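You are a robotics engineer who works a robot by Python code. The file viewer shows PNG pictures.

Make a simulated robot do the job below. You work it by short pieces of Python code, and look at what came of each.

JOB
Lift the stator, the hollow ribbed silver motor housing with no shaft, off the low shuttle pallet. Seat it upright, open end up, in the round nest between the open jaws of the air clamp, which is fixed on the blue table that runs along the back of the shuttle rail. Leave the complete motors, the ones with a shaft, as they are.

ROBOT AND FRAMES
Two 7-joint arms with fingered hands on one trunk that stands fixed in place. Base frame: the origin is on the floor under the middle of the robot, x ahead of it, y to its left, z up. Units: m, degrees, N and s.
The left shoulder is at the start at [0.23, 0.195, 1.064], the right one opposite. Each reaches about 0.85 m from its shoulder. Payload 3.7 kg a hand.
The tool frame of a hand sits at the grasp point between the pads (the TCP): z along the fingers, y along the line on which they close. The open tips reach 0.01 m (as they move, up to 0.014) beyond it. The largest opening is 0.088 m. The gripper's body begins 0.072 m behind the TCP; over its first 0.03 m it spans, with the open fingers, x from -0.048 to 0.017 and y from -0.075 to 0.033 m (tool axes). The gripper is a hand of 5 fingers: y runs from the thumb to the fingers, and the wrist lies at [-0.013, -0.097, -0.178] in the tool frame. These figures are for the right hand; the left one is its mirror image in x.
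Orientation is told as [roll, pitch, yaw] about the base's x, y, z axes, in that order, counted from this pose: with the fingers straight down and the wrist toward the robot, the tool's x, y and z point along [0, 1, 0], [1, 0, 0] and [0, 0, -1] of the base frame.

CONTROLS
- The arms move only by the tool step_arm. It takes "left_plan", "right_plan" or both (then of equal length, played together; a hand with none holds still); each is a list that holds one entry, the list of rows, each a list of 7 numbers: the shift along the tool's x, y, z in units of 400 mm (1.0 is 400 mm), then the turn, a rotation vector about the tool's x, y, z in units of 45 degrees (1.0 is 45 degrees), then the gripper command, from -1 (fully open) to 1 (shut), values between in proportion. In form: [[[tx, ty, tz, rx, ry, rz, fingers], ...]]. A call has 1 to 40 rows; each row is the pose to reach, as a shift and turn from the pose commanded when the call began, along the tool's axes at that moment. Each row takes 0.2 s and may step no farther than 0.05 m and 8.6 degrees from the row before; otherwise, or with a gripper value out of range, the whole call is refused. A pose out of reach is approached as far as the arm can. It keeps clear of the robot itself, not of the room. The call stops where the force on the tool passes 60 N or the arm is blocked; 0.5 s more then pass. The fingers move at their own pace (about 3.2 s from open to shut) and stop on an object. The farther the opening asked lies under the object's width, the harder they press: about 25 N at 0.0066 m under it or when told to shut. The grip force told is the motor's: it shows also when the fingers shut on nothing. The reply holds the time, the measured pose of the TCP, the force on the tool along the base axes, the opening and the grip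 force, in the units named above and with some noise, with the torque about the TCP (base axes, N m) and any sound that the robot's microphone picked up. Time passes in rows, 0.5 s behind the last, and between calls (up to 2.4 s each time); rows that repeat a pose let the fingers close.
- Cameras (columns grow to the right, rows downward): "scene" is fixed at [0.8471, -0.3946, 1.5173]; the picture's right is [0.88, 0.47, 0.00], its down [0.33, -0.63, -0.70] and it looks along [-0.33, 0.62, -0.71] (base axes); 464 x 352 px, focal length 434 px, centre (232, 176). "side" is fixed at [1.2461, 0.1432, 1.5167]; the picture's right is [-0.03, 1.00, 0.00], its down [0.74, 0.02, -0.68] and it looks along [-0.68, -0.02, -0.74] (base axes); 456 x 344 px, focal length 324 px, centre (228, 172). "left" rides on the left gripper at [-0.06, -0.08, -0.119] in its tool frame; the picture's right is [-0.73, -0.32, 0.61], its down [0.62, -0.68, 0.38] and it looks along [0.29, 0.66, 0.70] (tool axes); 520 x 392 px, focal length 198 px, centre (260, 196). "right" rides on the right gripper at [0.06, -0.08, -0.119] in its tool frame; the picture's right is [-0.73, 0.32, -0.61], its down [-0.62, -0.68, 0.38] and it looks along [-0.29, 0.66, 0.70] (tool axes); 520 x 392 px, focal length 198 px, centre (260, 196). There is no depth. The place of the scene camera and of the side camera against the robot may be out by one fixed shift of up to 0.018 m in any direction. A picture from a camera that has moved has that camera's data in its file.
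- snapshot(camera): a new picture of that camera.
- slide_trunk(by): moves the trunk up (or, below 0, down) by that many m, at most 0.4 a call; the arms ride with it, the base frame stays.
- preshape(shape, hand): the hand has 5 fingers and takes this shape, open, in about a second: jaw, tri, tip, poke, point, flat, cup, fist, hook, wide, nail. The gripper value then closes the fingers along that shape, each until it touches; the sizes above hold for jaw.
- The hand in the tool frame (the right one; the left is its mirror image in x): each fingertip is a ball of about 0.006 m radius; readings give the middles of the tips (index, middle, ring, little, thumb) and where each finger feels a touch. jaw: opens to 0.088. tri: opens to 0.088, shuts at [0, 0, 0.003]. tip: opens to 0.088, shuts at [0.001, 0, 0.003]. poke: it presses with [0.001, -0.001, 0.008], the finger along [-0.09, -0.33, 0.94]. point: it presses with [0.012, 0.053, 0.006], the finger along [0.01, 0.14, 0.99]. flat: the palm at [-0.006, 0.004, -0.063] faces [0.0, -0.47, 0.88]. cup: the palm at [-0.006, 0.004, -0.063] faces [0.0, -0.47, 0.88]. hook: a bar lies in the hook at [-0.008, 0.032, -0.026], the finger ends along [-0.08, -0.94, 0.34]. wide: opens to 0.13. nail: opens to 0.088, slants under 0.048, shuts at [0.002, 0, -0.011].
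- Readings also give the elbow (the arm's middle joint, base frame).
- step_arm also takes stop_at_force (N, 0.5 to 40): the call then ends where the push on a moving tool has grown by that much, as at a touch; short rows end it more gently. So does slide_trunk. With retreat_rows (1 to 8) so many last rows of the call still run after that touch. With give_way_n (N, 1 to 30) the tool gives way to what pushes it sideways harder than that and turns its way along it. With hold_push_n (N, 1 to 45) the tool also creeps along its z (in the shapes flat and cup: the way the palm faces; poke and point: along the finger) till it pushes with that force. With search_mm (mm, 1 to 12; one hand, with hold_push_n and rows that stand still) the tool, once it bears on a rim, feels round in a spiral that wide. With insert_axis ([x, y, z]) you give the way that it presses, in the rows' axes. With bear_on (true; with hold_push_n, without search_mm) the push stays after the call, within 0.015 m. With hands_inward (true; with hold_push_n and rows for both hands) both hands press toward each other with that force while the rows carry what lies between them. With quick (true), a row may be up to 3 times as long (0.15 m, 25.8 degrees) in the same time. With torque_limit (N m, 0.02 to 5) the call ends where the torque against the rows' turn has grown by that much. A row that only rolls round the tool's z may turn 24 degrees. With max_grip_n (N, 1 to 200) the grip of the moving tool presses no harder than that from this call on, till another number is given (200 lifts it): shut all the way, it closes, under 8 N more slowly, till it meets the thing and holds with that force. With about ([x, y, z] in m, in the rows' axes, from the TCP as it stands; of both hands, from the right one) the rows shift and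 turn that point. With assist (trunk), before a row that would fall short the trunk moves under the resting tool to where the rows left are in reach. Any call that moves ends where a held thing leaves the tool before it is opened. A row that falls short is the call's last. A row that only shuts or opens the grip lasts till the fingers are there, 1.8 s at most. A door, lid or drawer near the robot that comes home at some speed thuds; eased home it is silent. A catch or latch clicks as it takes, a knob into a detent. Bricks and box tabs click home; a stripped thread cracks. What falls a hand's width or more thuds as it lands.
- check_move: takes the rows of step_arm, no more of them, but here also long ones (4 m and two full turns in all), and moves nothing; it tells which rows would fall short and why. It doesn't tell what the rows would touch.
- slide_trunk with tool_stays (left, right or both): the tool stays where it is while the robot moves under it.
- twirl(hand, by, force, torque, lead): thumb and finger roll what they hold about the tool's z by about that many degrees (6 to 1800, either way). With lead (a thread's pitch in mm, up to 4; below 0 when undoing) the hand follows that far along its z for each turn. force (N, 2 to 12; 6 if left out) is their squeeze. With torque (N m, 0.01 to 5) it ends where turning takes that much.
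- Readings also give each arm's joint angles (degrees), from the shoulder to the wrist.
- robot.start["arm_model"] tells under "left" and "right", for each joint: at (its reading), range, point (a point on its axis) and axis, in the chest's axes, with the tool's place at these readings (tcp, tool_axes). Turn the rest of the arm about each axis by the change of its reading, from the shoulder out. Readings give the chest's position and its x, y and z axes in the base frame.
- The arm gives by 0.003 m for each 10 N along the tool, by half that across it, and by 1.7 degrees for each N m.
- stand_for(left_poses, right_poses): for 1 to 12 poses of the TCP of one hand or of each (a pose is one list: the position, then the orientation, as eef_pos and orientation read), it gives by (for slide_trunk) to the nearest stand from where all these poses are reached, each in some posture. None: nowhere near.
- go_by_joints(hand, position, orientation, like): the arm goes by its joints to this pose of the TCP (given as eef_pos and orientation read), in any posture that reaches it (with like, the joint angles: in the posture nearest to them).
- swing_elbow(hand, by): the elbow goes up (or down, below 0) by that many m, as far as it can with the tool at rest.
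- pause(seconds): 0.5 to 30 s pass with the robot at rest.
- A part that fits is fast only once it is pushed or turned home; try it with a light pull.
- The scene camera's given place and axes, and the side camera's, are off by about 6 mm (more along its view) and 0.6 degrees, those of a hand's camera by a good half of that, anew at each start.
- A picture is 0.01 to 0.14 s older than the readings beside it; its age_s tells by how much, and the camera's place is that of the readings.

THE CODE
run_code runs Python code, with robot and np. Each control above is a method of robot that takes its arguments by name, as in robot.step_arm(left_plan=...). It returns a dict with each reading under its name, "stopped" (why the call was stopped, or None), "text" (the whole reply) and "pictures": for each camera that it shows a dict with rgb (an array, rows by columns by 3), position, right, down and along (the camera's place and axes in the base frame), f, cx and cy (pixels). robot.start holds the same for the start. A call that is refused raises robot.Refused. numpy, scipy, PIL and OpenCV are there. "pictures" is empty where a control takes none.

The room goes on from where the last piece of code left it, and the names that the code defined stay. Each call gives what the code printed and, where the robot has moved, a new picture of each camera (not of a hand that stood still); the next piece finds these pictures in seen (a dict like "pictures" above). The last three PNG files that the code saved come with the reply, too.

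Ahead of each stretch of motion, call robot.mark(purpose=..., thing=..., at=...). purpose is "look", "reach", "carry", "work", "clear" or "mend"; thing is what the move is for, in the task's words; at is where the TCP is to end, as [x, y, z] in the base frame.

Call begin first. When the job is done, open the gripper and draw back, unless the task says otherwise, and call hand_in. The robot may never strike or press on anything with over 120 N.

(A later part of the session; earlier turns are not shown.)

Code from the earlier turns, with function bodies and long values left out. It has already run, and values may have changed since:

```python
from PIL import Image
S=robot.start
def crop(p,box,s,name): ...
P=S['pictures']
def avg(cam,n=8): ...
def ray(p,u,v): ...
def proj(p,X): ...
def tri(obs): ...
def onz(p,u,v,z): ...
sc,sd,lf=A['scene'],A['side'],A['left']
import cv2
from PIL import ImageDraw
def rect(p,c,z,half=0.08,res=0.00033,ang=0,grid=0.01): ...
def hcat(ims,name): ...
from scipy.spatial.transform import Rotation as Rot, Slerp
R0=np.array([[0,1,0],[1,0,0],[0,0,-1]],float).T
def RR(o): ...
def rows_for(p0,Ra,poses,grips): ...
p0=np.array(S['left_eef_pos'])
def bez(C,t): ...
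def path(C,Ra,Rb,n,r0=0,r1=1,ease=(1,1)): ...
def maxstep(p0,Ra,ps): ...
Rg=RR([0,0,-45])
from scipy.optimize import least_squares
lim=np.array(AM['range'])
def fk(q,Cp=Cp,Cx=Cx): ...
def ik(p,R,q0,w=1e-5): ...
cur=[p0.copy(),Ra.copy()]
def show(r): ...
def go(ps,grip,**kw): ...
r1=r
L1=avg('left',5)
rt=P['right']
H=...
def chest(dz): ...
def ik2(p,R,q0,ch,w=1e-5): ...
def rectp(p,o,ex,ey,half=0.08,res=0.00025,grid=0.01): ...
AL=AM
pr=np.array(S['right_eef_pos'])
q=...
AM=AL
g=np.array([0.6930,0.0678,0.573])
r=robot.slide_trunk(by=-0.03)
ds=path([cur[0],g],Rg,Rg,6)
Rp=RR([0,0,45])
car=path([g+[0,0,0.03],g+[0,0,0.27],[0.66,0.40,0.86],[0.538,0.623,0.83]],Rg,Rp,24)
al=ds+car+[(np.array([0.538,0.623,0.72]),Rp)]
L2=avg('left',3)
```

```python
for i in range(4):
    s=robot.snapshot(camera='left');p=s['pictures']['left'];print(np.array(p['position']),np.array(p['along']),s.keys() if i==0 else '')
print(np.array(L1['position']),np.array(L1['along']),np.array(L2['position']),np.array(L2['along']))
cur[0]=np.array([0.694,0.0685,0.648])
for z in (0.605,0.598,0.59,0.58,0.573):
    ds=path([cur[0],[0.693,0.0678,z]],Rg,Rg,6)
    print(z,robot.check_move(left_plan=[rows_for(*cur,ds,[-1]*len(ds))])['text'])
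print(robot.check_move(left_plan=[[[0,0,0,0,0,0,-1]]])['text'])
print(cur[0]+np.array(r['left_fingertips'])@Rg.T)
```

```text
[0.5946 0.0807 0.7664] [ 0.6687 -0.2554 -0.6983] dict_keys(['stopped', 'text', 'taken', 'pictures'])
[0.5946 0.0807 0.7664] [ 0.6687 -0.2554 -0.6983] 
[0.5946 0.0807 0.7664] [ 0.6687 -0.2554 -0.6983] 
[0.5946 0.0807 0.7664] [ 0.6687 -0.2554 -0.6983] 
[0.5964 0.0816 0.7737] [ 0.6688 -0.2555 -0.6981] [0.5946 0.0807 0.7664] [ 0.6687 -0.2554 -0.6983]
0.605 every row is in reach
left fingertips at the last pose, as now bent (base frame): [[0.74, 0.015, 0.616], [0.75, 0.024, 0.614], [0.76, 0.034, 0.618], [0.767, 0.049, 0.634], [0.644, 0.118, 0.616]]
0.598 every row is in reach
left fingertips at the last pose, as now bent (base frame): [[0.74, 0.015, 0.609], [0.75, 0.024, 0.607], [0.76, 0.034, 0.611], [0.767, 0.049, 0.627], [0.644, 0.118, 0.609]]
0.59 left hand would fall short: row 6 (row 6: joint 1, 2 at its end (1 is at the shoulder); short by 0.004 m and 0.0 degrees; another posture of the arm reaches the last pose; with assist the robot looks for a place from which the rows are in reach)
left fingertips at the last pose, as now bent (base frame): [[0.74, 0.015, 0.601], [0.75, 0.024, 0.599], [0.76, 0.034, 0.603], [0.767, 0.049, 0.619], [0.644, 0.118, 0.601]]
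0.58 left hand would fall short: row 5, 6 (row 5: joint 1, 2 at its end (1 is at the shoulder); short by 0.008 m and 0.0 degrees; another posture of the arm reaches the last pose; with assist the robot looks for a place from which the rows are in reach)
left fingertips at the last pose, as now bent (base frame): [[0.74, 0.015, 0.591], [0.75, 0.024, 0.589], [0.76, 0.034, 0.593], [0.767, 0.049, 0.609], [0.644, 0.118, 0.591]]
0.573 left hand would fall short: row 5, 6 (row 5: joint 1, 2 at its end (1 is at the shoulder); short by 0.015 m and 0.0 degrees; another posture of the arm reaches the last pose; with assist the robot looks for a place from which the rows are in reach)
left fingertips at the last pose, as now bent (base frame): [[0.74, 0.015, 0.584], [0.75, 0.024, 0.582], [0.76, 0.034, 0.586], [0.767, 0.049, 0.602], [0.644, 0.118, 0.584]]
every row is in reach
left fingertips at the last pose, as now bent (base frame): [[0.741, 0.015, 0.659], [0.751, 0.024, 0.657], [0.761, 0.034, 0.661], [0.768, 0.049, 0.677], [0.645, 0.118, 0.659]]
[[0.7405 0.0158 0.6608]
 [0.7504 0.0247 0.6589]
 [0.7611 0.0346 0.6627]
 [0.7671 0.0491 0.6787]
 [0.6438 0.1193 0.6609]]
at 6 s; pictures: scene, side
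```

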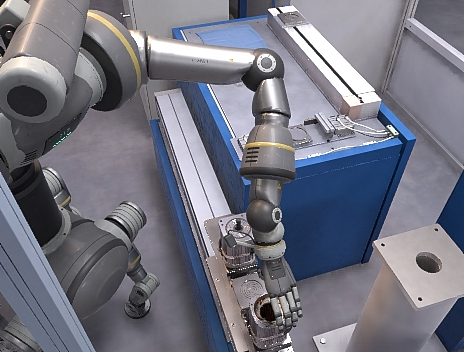

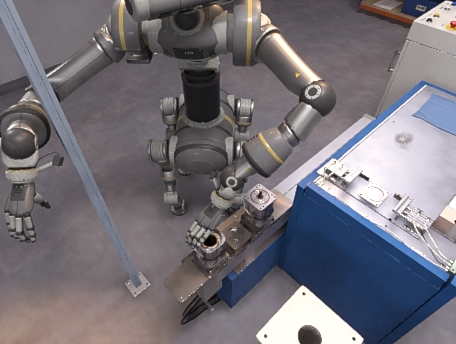

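```python
import re,ast
def cmd_pos(r,R):
    t=robot.check_move(left_plan=[[[0,0,0,0,0,0,-1]]])['text']
    tips=np.array(ast.literal_eval(t.split('(base frame): ')[1].split('\n')[0]))
    return (tips-np.array(r['left_fingertips'])@R.T).mean(0)
cur[0]=cmd_pos(r,Rg);print(cur[0])
robot.mark(purpose='reach',thing='stator',at=g.tolist())
r=go(path([cur[0],[0.693,0.0678,0.600]],Rg,Rg,4),-1)
if r['stopped'] is None:
    r=robot.slide_trunk(by=-0.027,stop_at_force=6);print(r['text'])
    cur[0]=cmd_pos(r,Rg);print(cur[0])
```

```text
[0.6946 0.0678 0.6462]
clock: 7.7
left_eef_pos: [0.6919, 0.0686, 0.6009]
left_orientation: [0.0, 0.2, -44.7]
left_wrist_force: [0.1, -0.5, 0.6]
left_moment: [0.0, 0.02, -0.01]
left_opening: 0.13
left_gripper_force: 0.1
left_shape: wide
left_fingertips: [[-0.0044, 0.0701, -0.0128], [0.0089, 0.0708, -0.0109], [0.0235, 0.0714, -0.0147], [0.038, 0.0654, -0.0307], [0.0004, -0.0714, -0.0129]]
left_joint angles: [-64.5, 146.7, 59.0, 92.4, 35.8, -22.6, 54.4]
left_elbow: [0.5158, 0.3571, 0.9703]
left joints allow a turn about the tool's z of: [0.0, -10.0]
trunk travel left (down, up): [-0.085, 0.33]
chest position: [0.2192, -0.0005, 1.0678]
chest axes: [[0.7734, 0.0, -0.6339], [0.0, 1.0, 0.0001], [0.6339, -0.0001, 0.7734]]
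clock: 8.2
left_eef_pos: [0.6925, 0.0688, 0.5991]
left_orientation: [0.0, 0.2, -44.7]
left_wrist_force: [-0.9, 0.5, -0.7]
left_moment: [-0.01, 0.0, 0.02]
left_opening: 0.13
left_gripper_force: 0.0
left_shape: wide
left_fingertips: [[-0.0044, 0.0701, -0.0128], [0.0089, 0.0708, -0.0109], [0.0235, 0.0714, -0.0147], [0.038, 0.0654, -0.0307], [0.0004, -0.0714, -0.0129]]
left_joint angles: [-64.4, 146.7, 58.9, 92.2, 36.1, -22.4, 54.3]
left_elbow: [0.5168, 0.3536, 0.9733]
left hand out of reach, approached as far as the arm can: row 1 (row 1: the arm would meet the robot's body; short by 0.026 m and 0.0 degrees)
right_eef_pos: [0.7932, -0.3384, 0.8182]
right_orientation: [0.0, 0.0, 0.0]
right_wrist_force: [-0.1, -0.6, 1.6]
right_moment: [0.0, 0.01, -0.01]
right_opening: 0.0874
right_gripper_force: 0.0
right_shape: jaw
right_fingertips: [[0.0049, 0.0486, 0.0024], [-0.0093, 0.0498, 0.0031], [-0.0233, 0.0508, 0.0003], [-0.0355, 0.0486, -0.0156], [0.0003, -0.0499, 0.0013]]
right_joint angles: [86.9, 52.6, -37.7, 91.5, 50.3, -71.5, 24.4]
right_elbow: [0.4129, -0.4468, 0.9214]
trunk travel left (down, up): [-0.084, 0.331]
chest position: [0.2195, -0.0004, 1.0677]
chest axes: [[0.7731, 0.0, -0.6343], [0.0, 1.0, 0.0], [0.6343, 0.0, 0.7731]]
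[0.693  0.0682 0.6002]
at 8 s; pictures: scene, left, side
```

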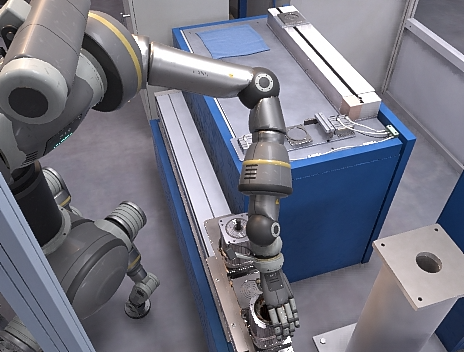

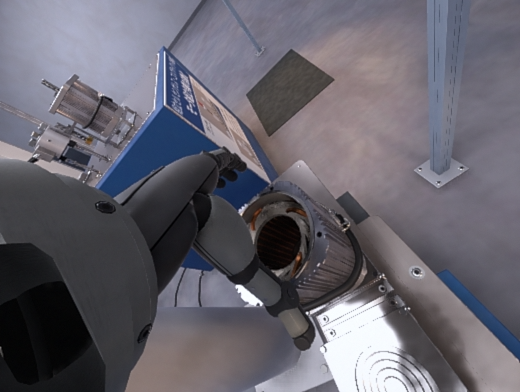

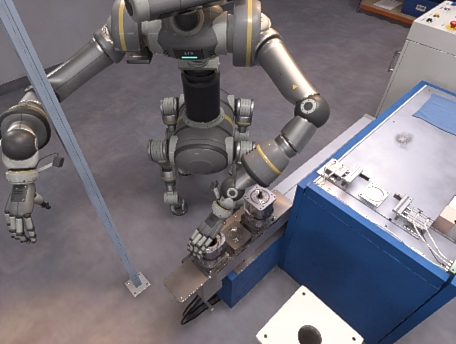

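```python
r3=r;L3=avg('left',3)
CH=(np.array(r['chest position']),np.array(r['chest axes']).T)
for z in (0.45,0.40,0.36,0.33,0.30):
    print(z,robot.stand_for(left_poses=[[0.693,0.068,z,0,0,-45]])['text'])
qn=np.array(r['left_joint angles'])
print(fk(qn,*CH)[0])
# reach with tilts
for tilt in (-10,-5,0,5,10,15):
  for side in (0,-5,5):
    R=Rg@Rot.from_euler('xy',[tilt,side],degrees=True).as_matrix()
    for z in np.arange(0.62,0.56,-0.002):
        q,e=ik2(np.array([0.693,0.068,z]),R,qn,CH)
        if e>5e-4: break
    print(tilt,side,round(z,3),'finger z',round(z+(R@[0,0.049,0])[2],3))
crop(seen['side'],(100,0,350,200),4,'a.png')
```

```text
0.45 by: 0.0
0.4 by: None
0.36 by: None
0.33 by: None
0.3 by: None
[0.6921 0.0682 0.5997]
-10 0 0.578 finger z 0.587
-10 -5 0.576 finger z 0.584
-10 5 0.582 finger z 0.59
-5 0 0.582 finger z 0.586
-5 -5 0.58 finger z 0.584
-5 5 0.586 finger z 0.59
0 0 0.59 finger z 0.59
0 -5 0.588 finger z 0.588
0 5 0.594 finger z 0.594
5 0 0.602 finger z 0.598
5 -5 0.6 finger z 0.596
5 5 0.608 finger z 0.604
10 0 0.62 finger z 0.611
10 -5 0.618 finger z 0.61
10 5 0.62 finger z 0.612
15 0 0.62 finger z 0.607
15 -5 0.62 finger z 0.607
15 5 0.62 finger z 0.607
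at 8 s; pictures: scene, side, a.png
```

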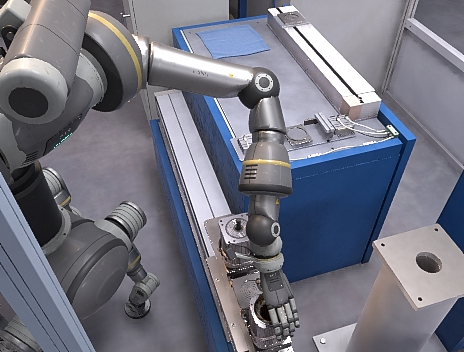

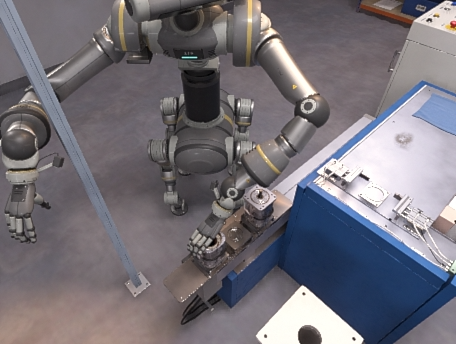

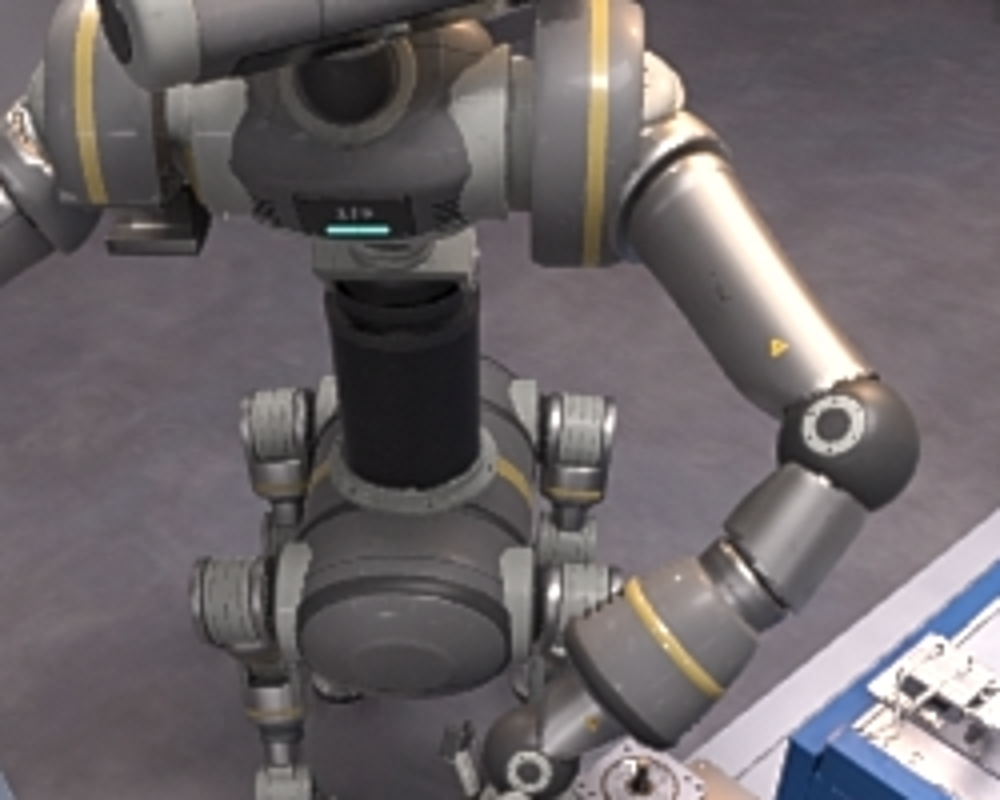

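```python
from scipy.optimize import minimize
def jpath(qa,qb,n=13):
    return [fk(qa+(qb-qa)*s,*CH) for s in np.linspace(0,1,n)]
def dev(ps):
    a,b=ps[0],ps[-1];u=b-a;L=u@u
    t=np.clip((ps-a)@u/max(L,1e-9),0,1);return np.linalg.norm(ps-a-t[:,None]*u,axis=1).max()
ql,e=ik2(np.array([0.693,0.068,0.67]),Rg,qn,CH);print(ql,e)
pre=np.array([0.693,0.0678,0.67])
ends=[]
for seed in ([60,20,-30,95,38,-60,-18],[77,32,-60,95,46,-50,5],[95,38,-85,95,50,-40,20],[115,36,-115,95,45,-26,45],[130,25,-140,95,20,-20,90]):
    qe,e=ik2(pre,Rg,np.array(seed,float),CH);ends.append(qe)
    ps=np.array([x[0] for x in jpath(ql,qe)]);print(np.round(qe),e,dev(ps),ps[:,2].min(),ps[6])
# single joint leg from a drawn-back pose
for via in ([0.62,0.22,0.76],[0.58,0.30,0.78],[0.55,0.35,0.80],[0.6,0.35,0.82],[0.55,0.25,0.76]):
    q=ql.copy()
    for s in np.linspace(0,1,8): q,e=ik2(pre+(np.array(via)-pre)*s,Rg,q,CH)
    print(via,np.round(q),e)
    for qe in ends:
        ps=np.array([x[0] for x in jpath(q,qe)]);print('   ',round(dev(ps),3),round(ps[:,2].min(),3),ps[6])
```

```text
[-53.6136 143.8224  56.4696 101.4957  44.3942 -25.7994  51.8712] 7.416093812077572e-07
[ 61.  21. -30. 101.  37. -73. -11.] 5.329933482595669e-07 0.5211547895419888 0.5931047395957827 [0.593  0.5771 0.7189]
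[ 79.  37. -58. 101.  47. -57.   8.] 3.6917660671047837e-07 0.4930427546161015 0.6130220395300636 [0.6111 0.5516 0.7204]
[ 97.  42. -84. 102.  50. -45.  22.] 3.468534957214897e-07 0.48690323826854043 0.618090613057475 [0.6102 0.5411 0.7139]
[ 121.   39. -115.  102.   48.  -30.   44.] 3.002302569959959e-07 0.4850449433345792 0.6140673802008325 [0.6015 0.517  0.6863]
[ 139.   26. -143.  102.   22.  -17.   88.] 4.0004035921283085e-07 0.4736619339865085 0.5971808410919879 [0.5986 0.462  0.6389]
[0.62, 0.22, 0.76] [-22. 116.  32. 123.  67. -21.  22.] 1.7026826001954052e-06
    0.208 0.625 [0.6004 0.4106 0.6826]
    0.185 0.64 [0.6075 0.382  0.6858]
    0.17 0.646 [0.6102 0.3578 0.6827]
    0.157 0.65 [0.6126 0.31   0.6713]
    0.145 0.649 [0.6154 0.2343 0.6548]
[0.58, 0.3, 0.78] [-10.  91.  30. 124.  88. -38. -14.] 1.6501267456596155e-06
    0.118 0.636 [0.5909 0.3325 0.6677]
    0.093 0.651 [0.6019 0.2984 0.6759]
    0.077 0.66 [0.6099 0.2646 0.6782]
    0.062 0.666 [0.6174 0.2053 0.6769]
    0.1 0.659 [0.6224 0.1255 0.6725]
[0.55, 0.35, 0.8] [-13.  75.  44. 124.  93. -53. -27.] 1.0015507137342957e-06
    0.113 0.637 [0.5757 0.3274 0.6654]
    0.081 0.658 [0.5975 0.2826 0.6795]
    0.06 0.669 [0.6115 0.2388 0.6862]
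    0.045 0.67 [0.6235 0.1694 0.691 ]
    0.123 0.663 [0.6322 0.0857 0.6917]
[0.6, 0.35, 0.82] [ -4.  87.  35. 117. 100. -49. -27.] 9.423398832600753e-07
    0.13 0.638 [0.5949 0.3442 0.6732]
    0.102 0.656 [0.6122 0.3117 0.6849]
    0.084 0.665 [0.6249 0.2776 0.6883]
    0.07 0.669 [0.638  0.2178 0.6866]
    0.085 0.663 [0.6496 0.1392 0.6781]
[0.55, 0.25, 0.76] [-26.  94.  39. 133.  68. -33.   7.] 1.9940125451406498e-06
    0.142 0.629 [0.5748 0.3544 0.667 ]
    0.112 0.646 [0.5865 0.3098 0.6723]
    0.091 0.654 [0.5926 0.271  0.6732]
    0.07 0.663 [0.597  0.2083 0.672 ]
    0.12 0.656 [0.5991 0.1262 0.6716]
at 8 s; pictures: none, as the robot has not moved
```

```python
via=np.array([0.60,0.29,0.81])
ps=path([cur[0],cur[0]+[0,0,0.14],via],Rg,Rg,11)
print(maxstep(*cur,ps));t=robot.check_move(left_plan=[rows_for(*cur,ps,[-1]*len(ps))])['text'];print(t)
if t.startswith('every'):
    robot.mark(purpose='mend',thing='stator',at=via.tolist())
    r=go(ps,-1)
    CH=(np.array(r['chest position']),np.array(r['chest axes']).T);qv=np.array(r['left_joint angles']);tips=np.array(r['left_fingertips'])
    L4=avg('left',3)
    for z in (0.67,0.70):
      for qe in ends:
        qe,e=ik2(np.array([0.693,0.0678,z]),Rg,qe,CH);J=jpath(qv,qe,21)
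        T=np.array([p+tips@R.T for p,R,_ in J]).reshape(-1,3);ps=np.array([x[0] for x in J])
        print(z,np.round(qe),'dev',round(dev(ps),3),'minz',T[:,2].min().round(3),'shaft',np.linalg.norm(T-[0.529,0.238,0.64],axis=1).min().round(3),'rot',max(np.degrees(Rot.from_matrix(Rg.T@R).magnitude()) for _,R,_ in J).round())
```

```text
(np.float64(0.03786154163020002), np.float64(0.0))
every row is in reach
left fingertips at the last pose, as now bent (base frame): [[0.646, 0.237, 0.823], [0.657, 0.246, 0.821], [0.667, 0.256, 0.825], [0.673, 0.271, 0.841], [0.55, 0.34, 0.823]]
clock: 10.9
left_eef_pos: [0.5986, 0.291, 0.8105]
left_orientation: [0.0, 0.2, -44.8]
left_wrist_force: [-1.1, -0.2, -0.4]
left_moment: [0.01, 0.03, 0.01]
left_opening: 0.13
left_gripper_force: 0.1
left_shape: wide
left_fingertips: [[-0.0044, 0.0701, -0.0128], [0.0089, 0.0708, -0.0109], [0.0235, 0.0714, -0.0147], [0.038, 0.0654, -0.0307], [0.0004, -0.0714, -0.0129]]
left_joint angles: [2.0, 96.0, 22.5, 124.1, 92.1, -38.1, -11.0]
left_elbow: [0.2855, 0.5236, 1.0722]
left joints allow a turn about the tool's z of: [180.0, -150.0]
trunk travel left (down, up): [-0.084, 0.331]
chest position: [0.221, -0.0005, 1.0665]
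chest axes: [[0.7695, 0.0001, -0.6386], [-0.0001, 1.0, 0.0001], [0.6386, 0.0, 0.7695]]
0.67 [ 62.  21. -30. 102.  37. -73. -11.] dev 0.124 minz 0.657 shaft 0.07 rot 15.0
0.67 [ 79.  37. -58. 102.  47. -57.   9.] dev 0.102 minz 0.67 shaft 0.072 rot 18.0
0.67 [ 98.  42. -84. 102.  50. -45.  23.] dev 0.087 minz 0.677 shaft 0.071 rot 22.0
0.67 [ 121.   39. -115.  102.   47.  -30.   44.] dev 0.071 minz 0.679 shaft 0.071 rot 29.0
0.67 [ 139.   26. -143.  102.   22.  -17.   88.] dev 0.083 minz 0.67 shaft 0.07 rot 39.0
0.7 [ 64.  22. -29. 105.  38. -77.  -8.] dev 0.113 minz 0.679 shaft 0.079 rot 14.0
0.7 [ 81.  38. -57. 105.  48. -61.  10.] dev 0.092 minz 0.694 shaft 0.085 rot 17.0
0.7 [100.  43. -83. 105.  52. -48.  23.] dev 0.077 minz 0.703 shaft 0.087 rot 21.0
0.7 [ 125.   40. -115.  105.   51.  -32.   42.] dev 0.062 minz 0.706 shaft 0.088 rot 28.0
0.7 [ 145.   26. -145.  105.   25.  -16.   89.] dev 0.094 minz 0.698 shaft 0.086 rot 39.0
at 11 s; pictures: scene, left, side
```

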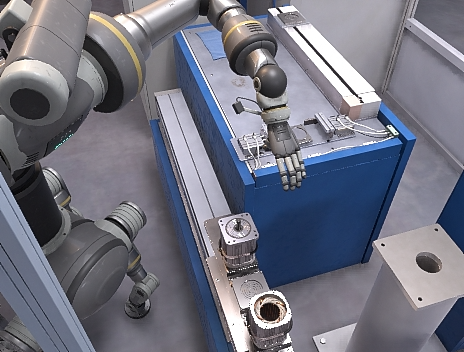

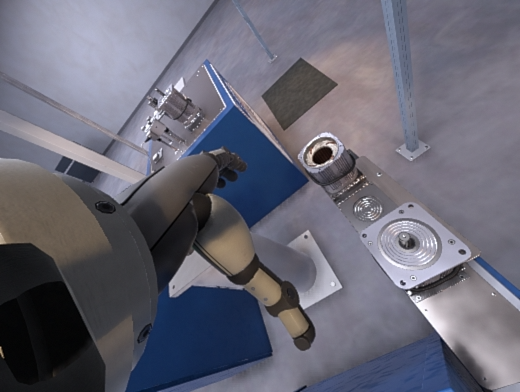

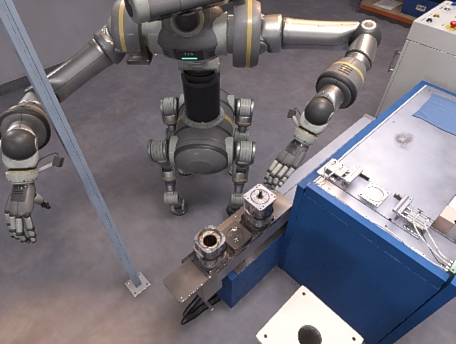

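```python
pre=np.array([0.693,0.0678,0.69])
robot.mark(purpose='reach',thing='stator',at=pre.tolist())
r=robot.go_by_joints(hand='left',position=pre.tolist(),orientation=[0,0,-45],like=[99,43,-83,104,51,-47,23]);show(r)
cur=[cmd_pos(r,Rg),Rg];print(cur[0])
ds=path([cur[0],g],Rg,Rg,6)
al=ds+car+[(np.array([0.538,0.623,0.72]),Rp)]
print(robot.check_move(left_plan=[rows_for(*cur,al,[-1]*len(al))])['text'])
L5=avg('left',3)
hcat([rect(c,(0.696,0.071),0.592,0.06,0.00024,45) for c in (L3,L4,L5)],'b.png')
```

```text
clock: 14.5
left_eef_pos: [0.6926, 0.0667, 0.691]
left_orientation: [-0.1, 0.3, -45.0]
left_wrist_force: [-0.9, -0.4, -0.6]
left_moment: [-0.01, 0.0, 0.02]
left_opening: 0.13
left_gripper_force: 0.0
left_shape: wide
left_fingertips: [[-0.0044, 0.0701, -0.0128], [0.0089, 0.0708, -0.0109], [0.0235, 0.0714, -0.0147], [0.038, 0.0654, -0.0307], [0.0004, -0.0714, -0.0129]]
left_joint angles: [96.8, 42.3, -80.1, 103.9, 51.2, -48.6, 21.4]
left_elbow: [0.462, 0.3948, 0.9172]
trunk travel left (down, up): [-0.084, 0.331]
chest position: [0.2219, -0.0011, 1.0668]
chest axes: [[0.772, 0.0, -0.6356], [0.0, 1.0, 0.0], [0.6356, 0.0, 0.772]]
[0.6928 0.0678 0.6902]
every row is in reach
left fingertips at the last pose, as now bent (base frame): [[0.591, 0.669, 0.733], [0.582, 0.68, 0.731], [0.572, 0.689, 0.735], [0.557, 0.696, 0.751], [0.488, 0.573, 0.733]]
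at 15 s; pictures: scene, left, side, b.png
```

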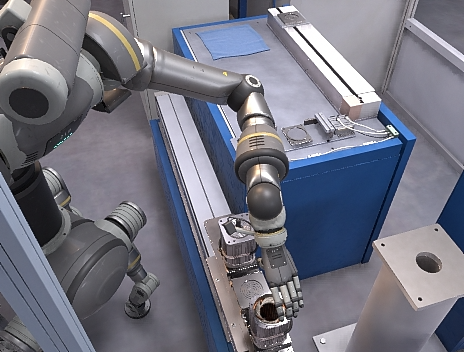

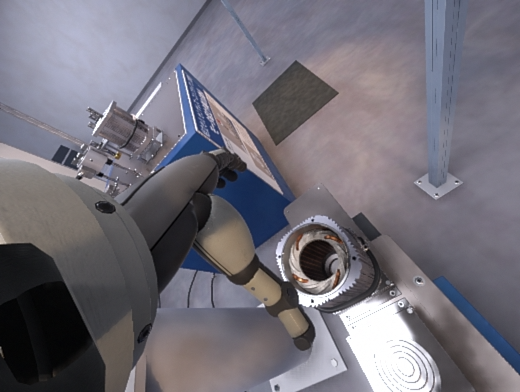

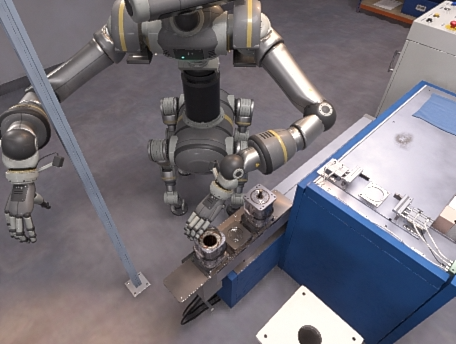

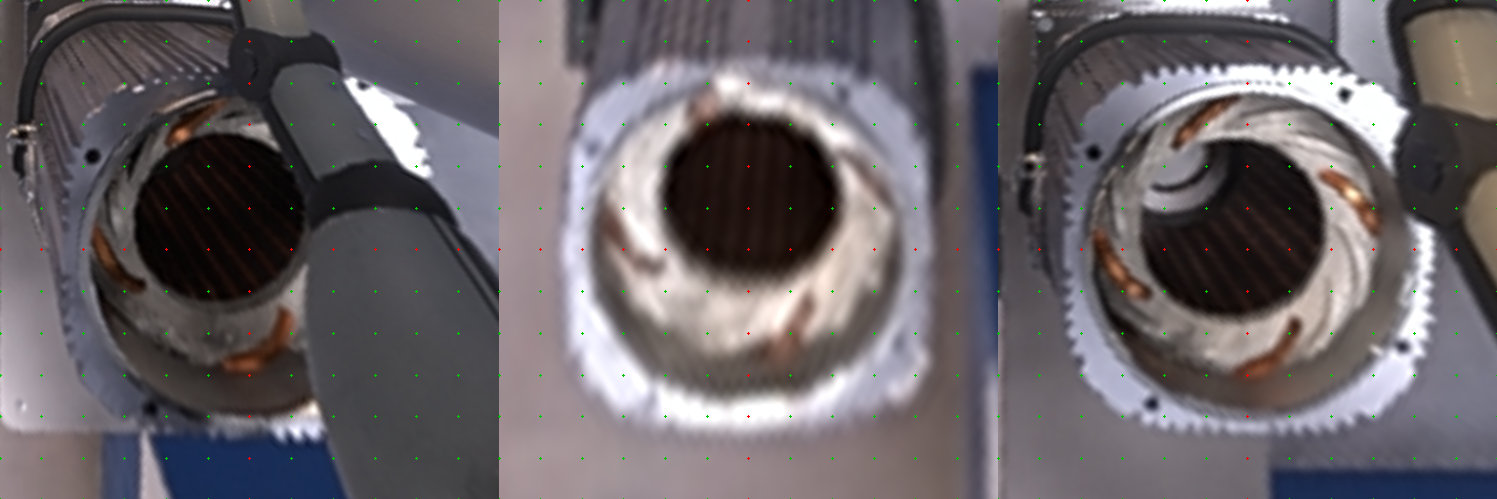

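```python
g=np.array([0.696,0.071,0.573])-0.005*Rg[:,0]
robot.mark(purpose='reach',thing='stator',at=g.tolist())
ds=path([cur[0],g],Rg,Rg,7)
r=go(ds+[(g,Rg)]*2,[-1,-1,-0.95,-0.9,-0.85,-0.8,-0.75,1,1])
r_g=r;G0=avg('left',3)
crop(G0,(180,120,440,380),4,'a.png')
crop(robot.snapshot(camera='side')['pictures']['side'],(170,190,260,290),10,'b.png')
crop(robot.snapshot(camera='scene')['pictures']['scene'],(230,260,320,352),10,'c.png')
```

```text
clock: 18.2
left_eef_pos: [0.6953, 0.0682, 0.576]
left_orientation: [0.0, 0.3, -45.0]
left_wrist_force: [-0.4, 2.8, 10.2]
left_mean force: [-0.82, 2.35, 9.19]
left_moment: [0.19, 0.12, 0.0]
left_opening: 0.1085
left_gripper_force: 4.6
left_shape: wide
left_fingertips: [[-0.0048, 0.0542, -0.0009], [0.0092, 0.0454, 0.0035], [0.0237, 0.045, -0.0004], [0.037, 0.0463, -0.0143], [0.0004, -0.0714, -0.0129]]
left_touch: [[-0.0071, 0.0409, -0.0247], [0.0087, 0.0412, 0.0046], [0.0221, 0.04, -0.0002], [0.035, 0.0361, -0.0247], [-0.0002, -0.0476, -0.0247]]
left_joint angles: [88.2, 36.0, -83.5, 88.0, 45.8, -35.8, 17.5]
left_elbow: [0.4554, 0.3654, 0.8697]
left joints allow a turn about the tool's z of: [120.0, -190.0]
trunk travel left (down, up): [-0.084, 0.331]
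chest position: [0.2199, -0.0, 1.0676]
chest axes: [[0.7728, 0.0, -0.6347], [0.0, 1.0, 0.0], [0.6347, 0.0, 0.7728]]
at 18 s; pictures: scene, left, side, a.png, b.png, c.png
```

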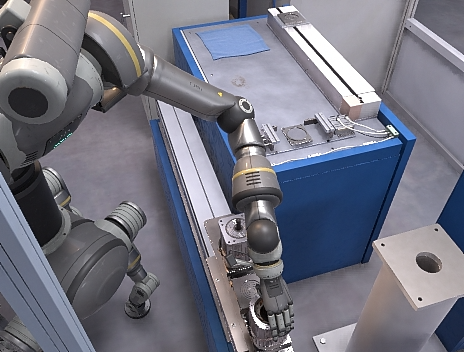

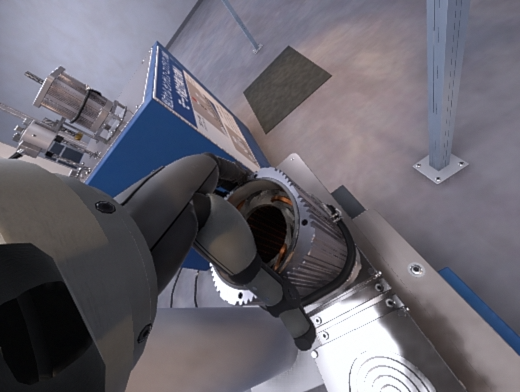

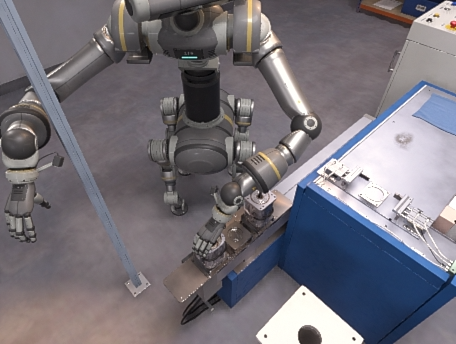

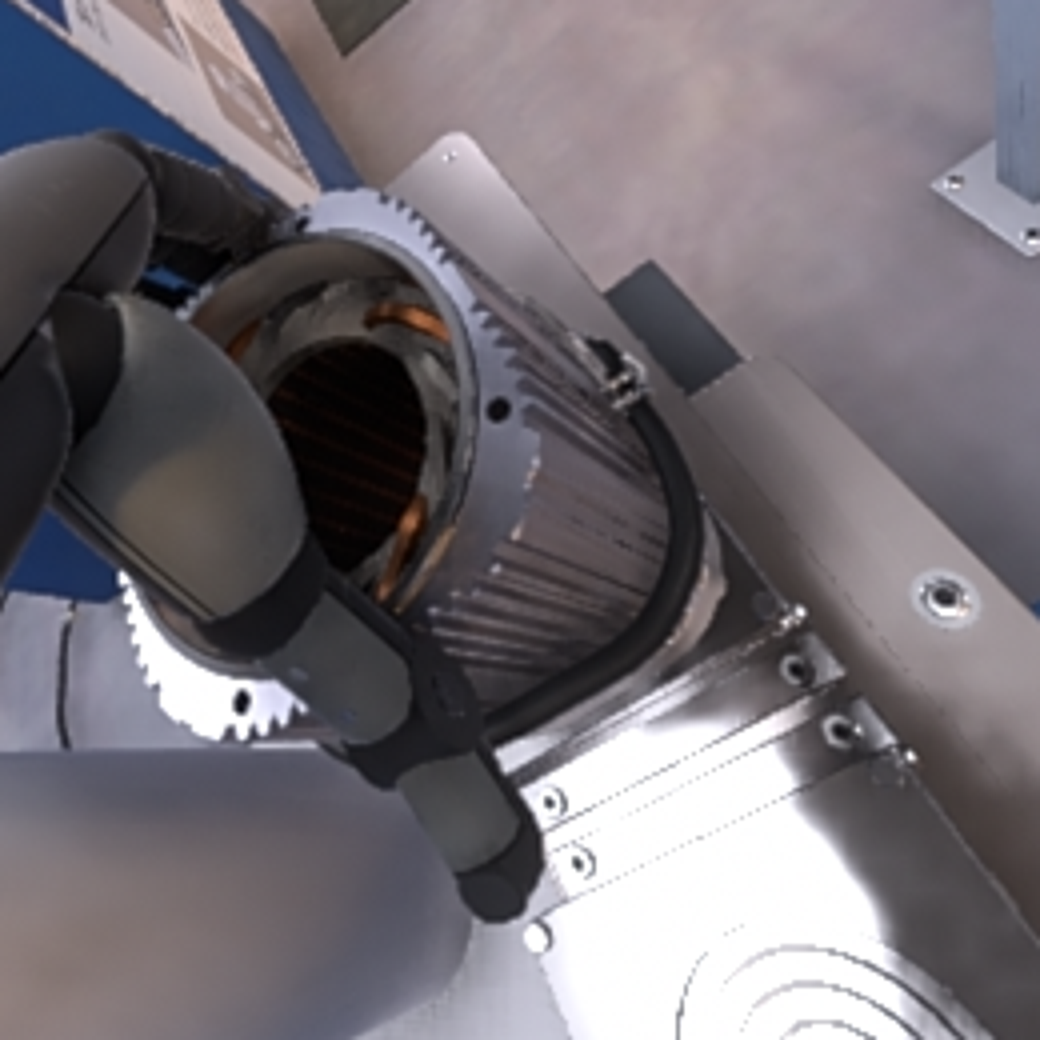

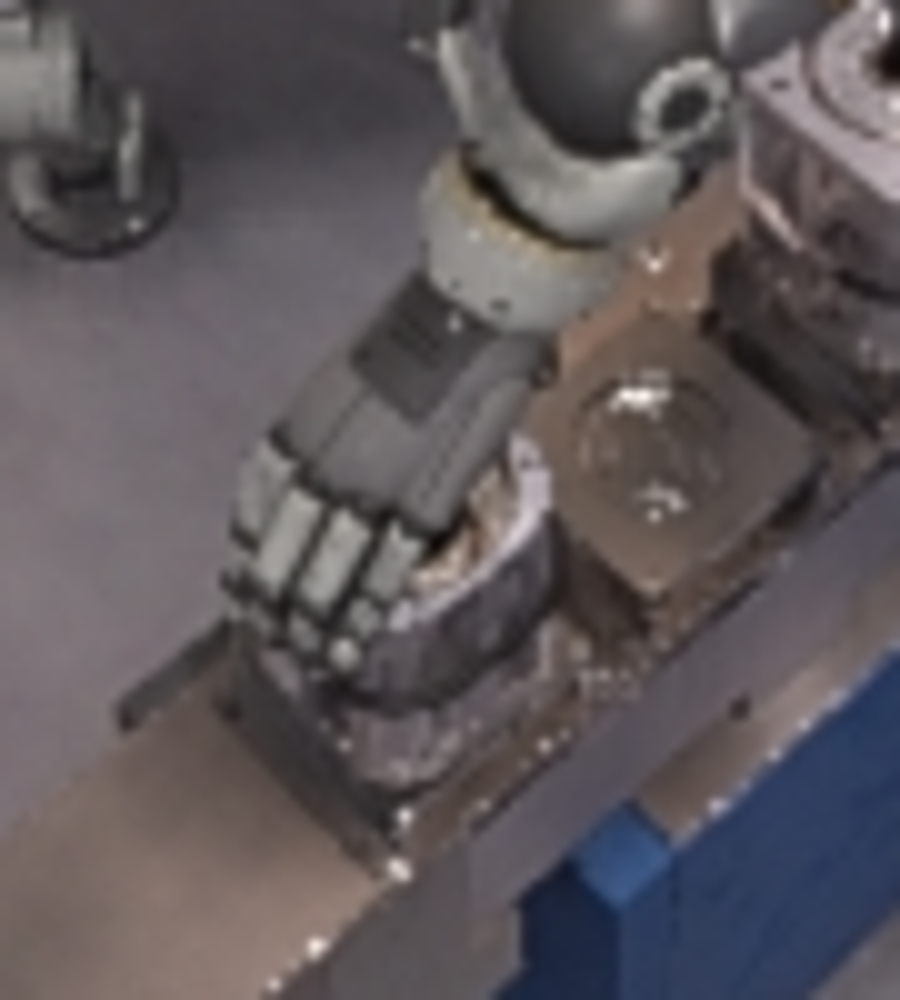

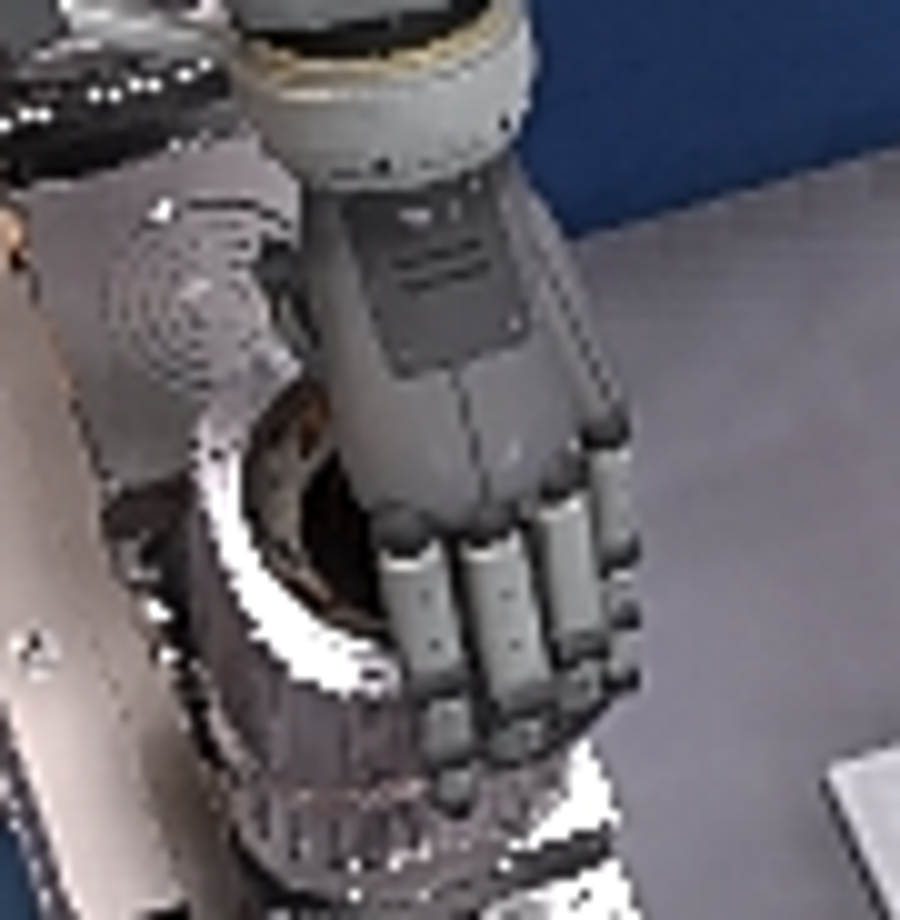

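```python
g2=g+[0,0,0.011]-0.010*Rg[:,1]
robot.mark(purpose='mend',thing='stator',at=g2.tolist())
ps=[(g,Rg)]+path([g,g2],Rg,Rg,3)+[(g2,Rg)]*4
r=go(ps,[-0.95]*4+[1]*4)
r_g=r;G1=avg('left',3)
crop(G1,(180,120,440,380),4,'a.png')
crop(robot.snapshot(camera='side')['pictures']['side'],(170,190,260,290),10,'b.png')
```

```text
clock: 25.0
left_eef_pos: [0.6851, 0.0746, 0.5851]
left_orientation: [0.2, 0.0, -45.3]
left_wrist_force: [-0.8, 0.7, 4.8]
left_mean force: [-0.05, 0.79, 3.73]
left_moment: [-0.05, -0.06, -0.09]
left_opening: 0.0988
left_gripper_force: 25.0
left_shape: wide
left_fingertips: [[-0.0044, 0.0559, -0.0034], [0.0087, 0.0545, 0.0002], [0.0222, 0.0547, -0.0029], [0.0369, 0.0502, -0.0187], [-0.0008, -0.0425, 0.0034]]
left_touch: [[-0.0062, 0.0505, -0.0172], [0.0097, 0.0504, -0.0008], [0.0235, 0.0498, -0.0167], [0.0348, 0.0479, -0.017], [-0.001, -0.0365, -0.0178]]
left_joint angles: [87.8, 38.3, -83.0, 91.5, 44.7, -36.5, 18.3]
left_elbow: [0.4445, 0.378, 0.8749]
left joints allow a turn about the tool's z of: [160.0, -210.0]
trunk travel left (down, up): [-0.084, 0.331]
chest position: [0.2204, 0.0001, 1.0674]
chest axes: [[0.7724, 0.0, -0.6351], [0.0, 1.0, -0.0001], [0.6351, 0.0, 0.7724]]
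at 25 s; pictures: scene, left, side, a.png, b.png
```

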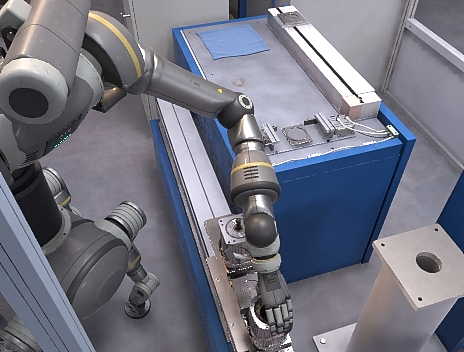

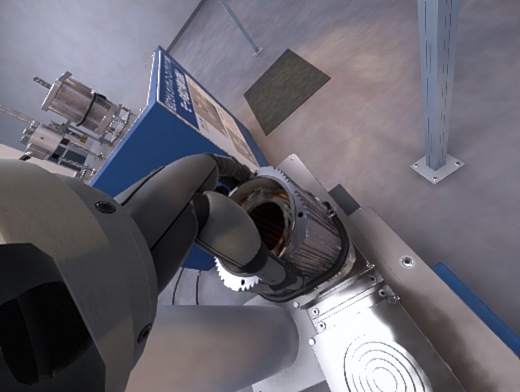

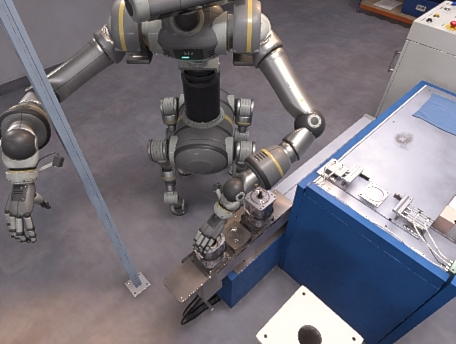

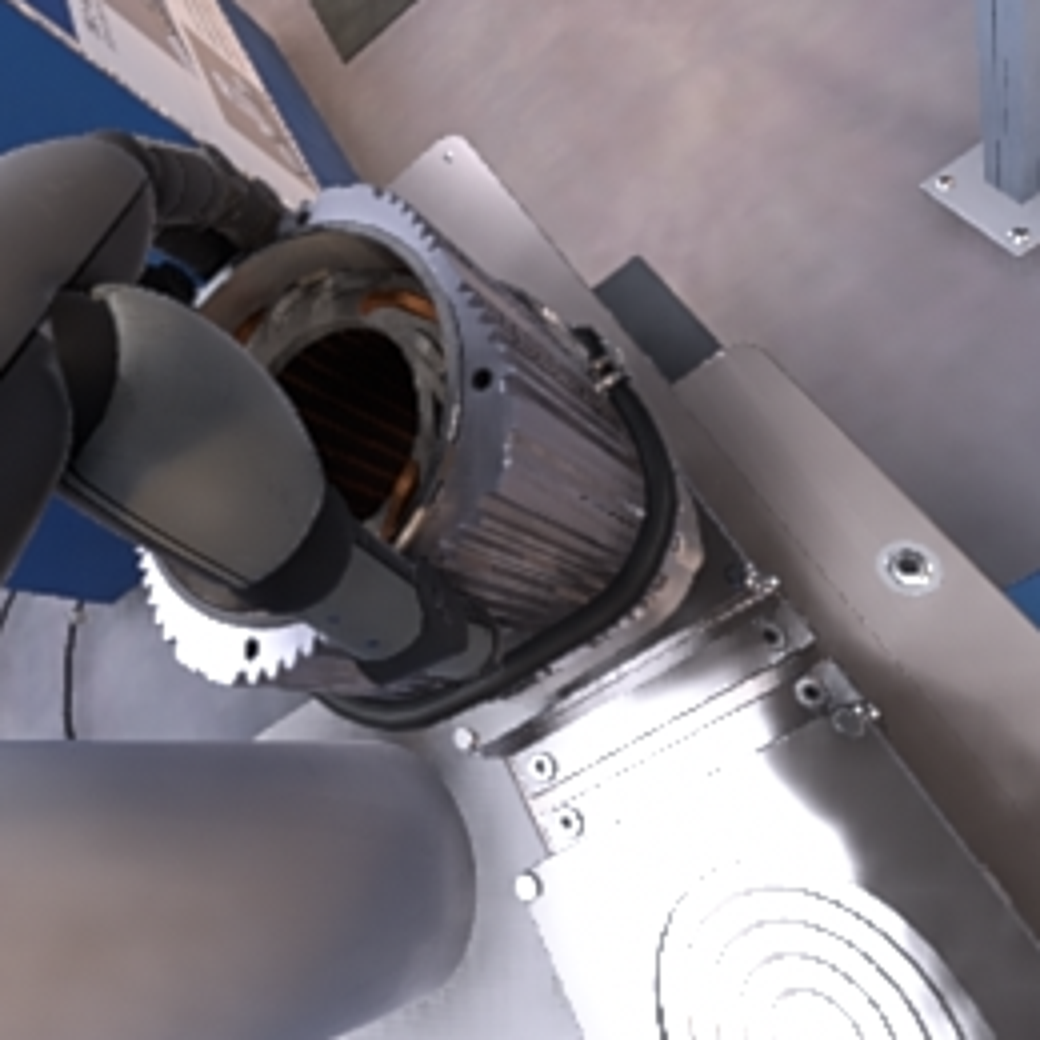

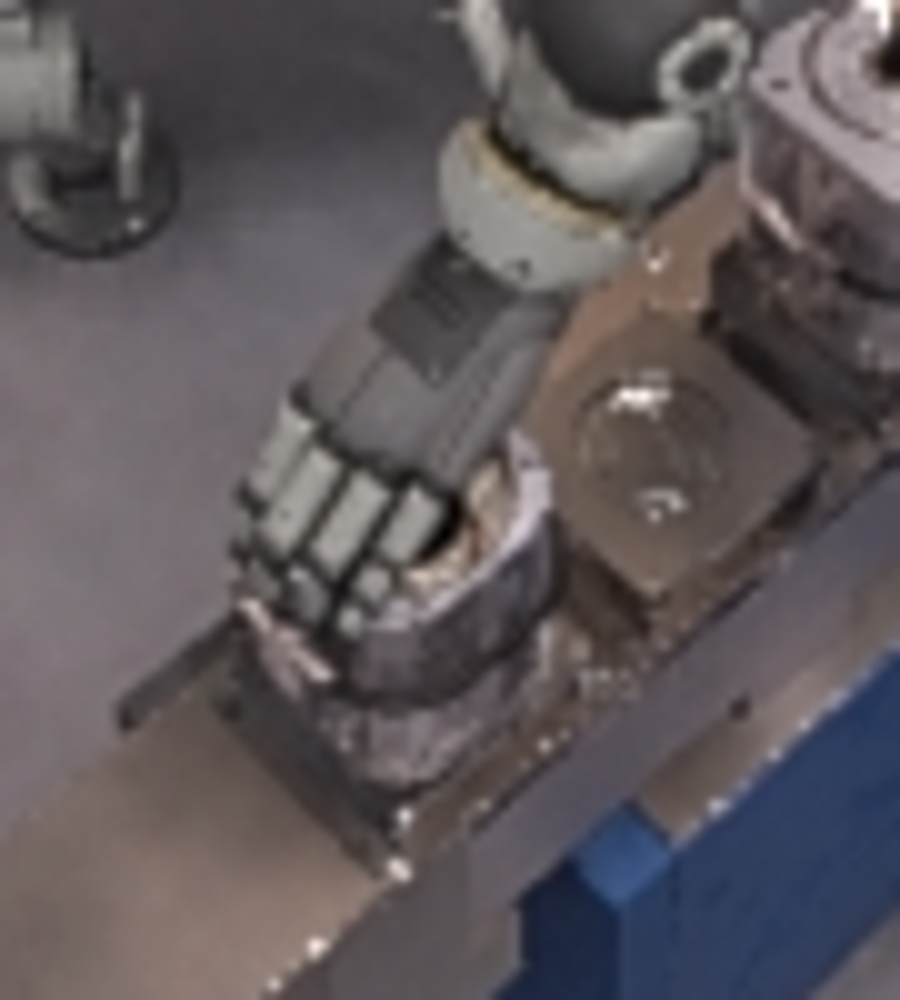

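```python
up=g2+[0,0,0.04]
robot.mark(purpose='carry',thing='stator',at=up.tolist())
r=go(path([g2,up],Rg,Rg,6),1)
r_u=r;U1=avg('left',3)
crop(U1,(180,120,440,380),4,'a.png')
sdU=avg('side',3);scU=avg('scene',3)
crop(sdU,(170,190,260,290),10,'b.png')
crop(scU,(230,260,320,352),10,'c.png')
```

```text
clock: 26.5
left_eef_pos: [0.6874, 0.0769, 0.6272]
left_orientation: [0.1, -0.2, -45.1]
left_wrist_force: [0.0, 0.1, -0.3]
left_moment: [-0.01, -0.01, 0.0]
left_opening: 0.0224
left_gripper_force: 24.3
left_shape: wide
left_fingertips: [[-0.0056, 0.015, 0.0021], [0.0087, 0.0187, 0.0006], [0.0227, 0.0399, 0.0011], [0.0354, 0.0432, -0.0146], [-0.0031, 0.0108, -0.0096]]
left_joint angles: [90.2, 40.9, -81.1, 97.5, 46.4, -41.2, 19.3]
left_elbow: [0.4496, 0.3871, 0.8861]
left joints allow a turn about the tool's z of: [170.0, -160.0]
trunk travel left (down, up): [-0.085, 0.331]
chest position: [0.2202, -0.0, 1.0677]
chest axes: [[0.7729, 0.0, -0.6346], [0.0, 1.0, 0.0], [0.6346, 0.0, 0.7729]]
stopped in row 6 (left hand): the held thing left the tool; the commanded pose is now the measured one
at 27 s; pictures: scene, left, side, a.png, b.png, c.png
```

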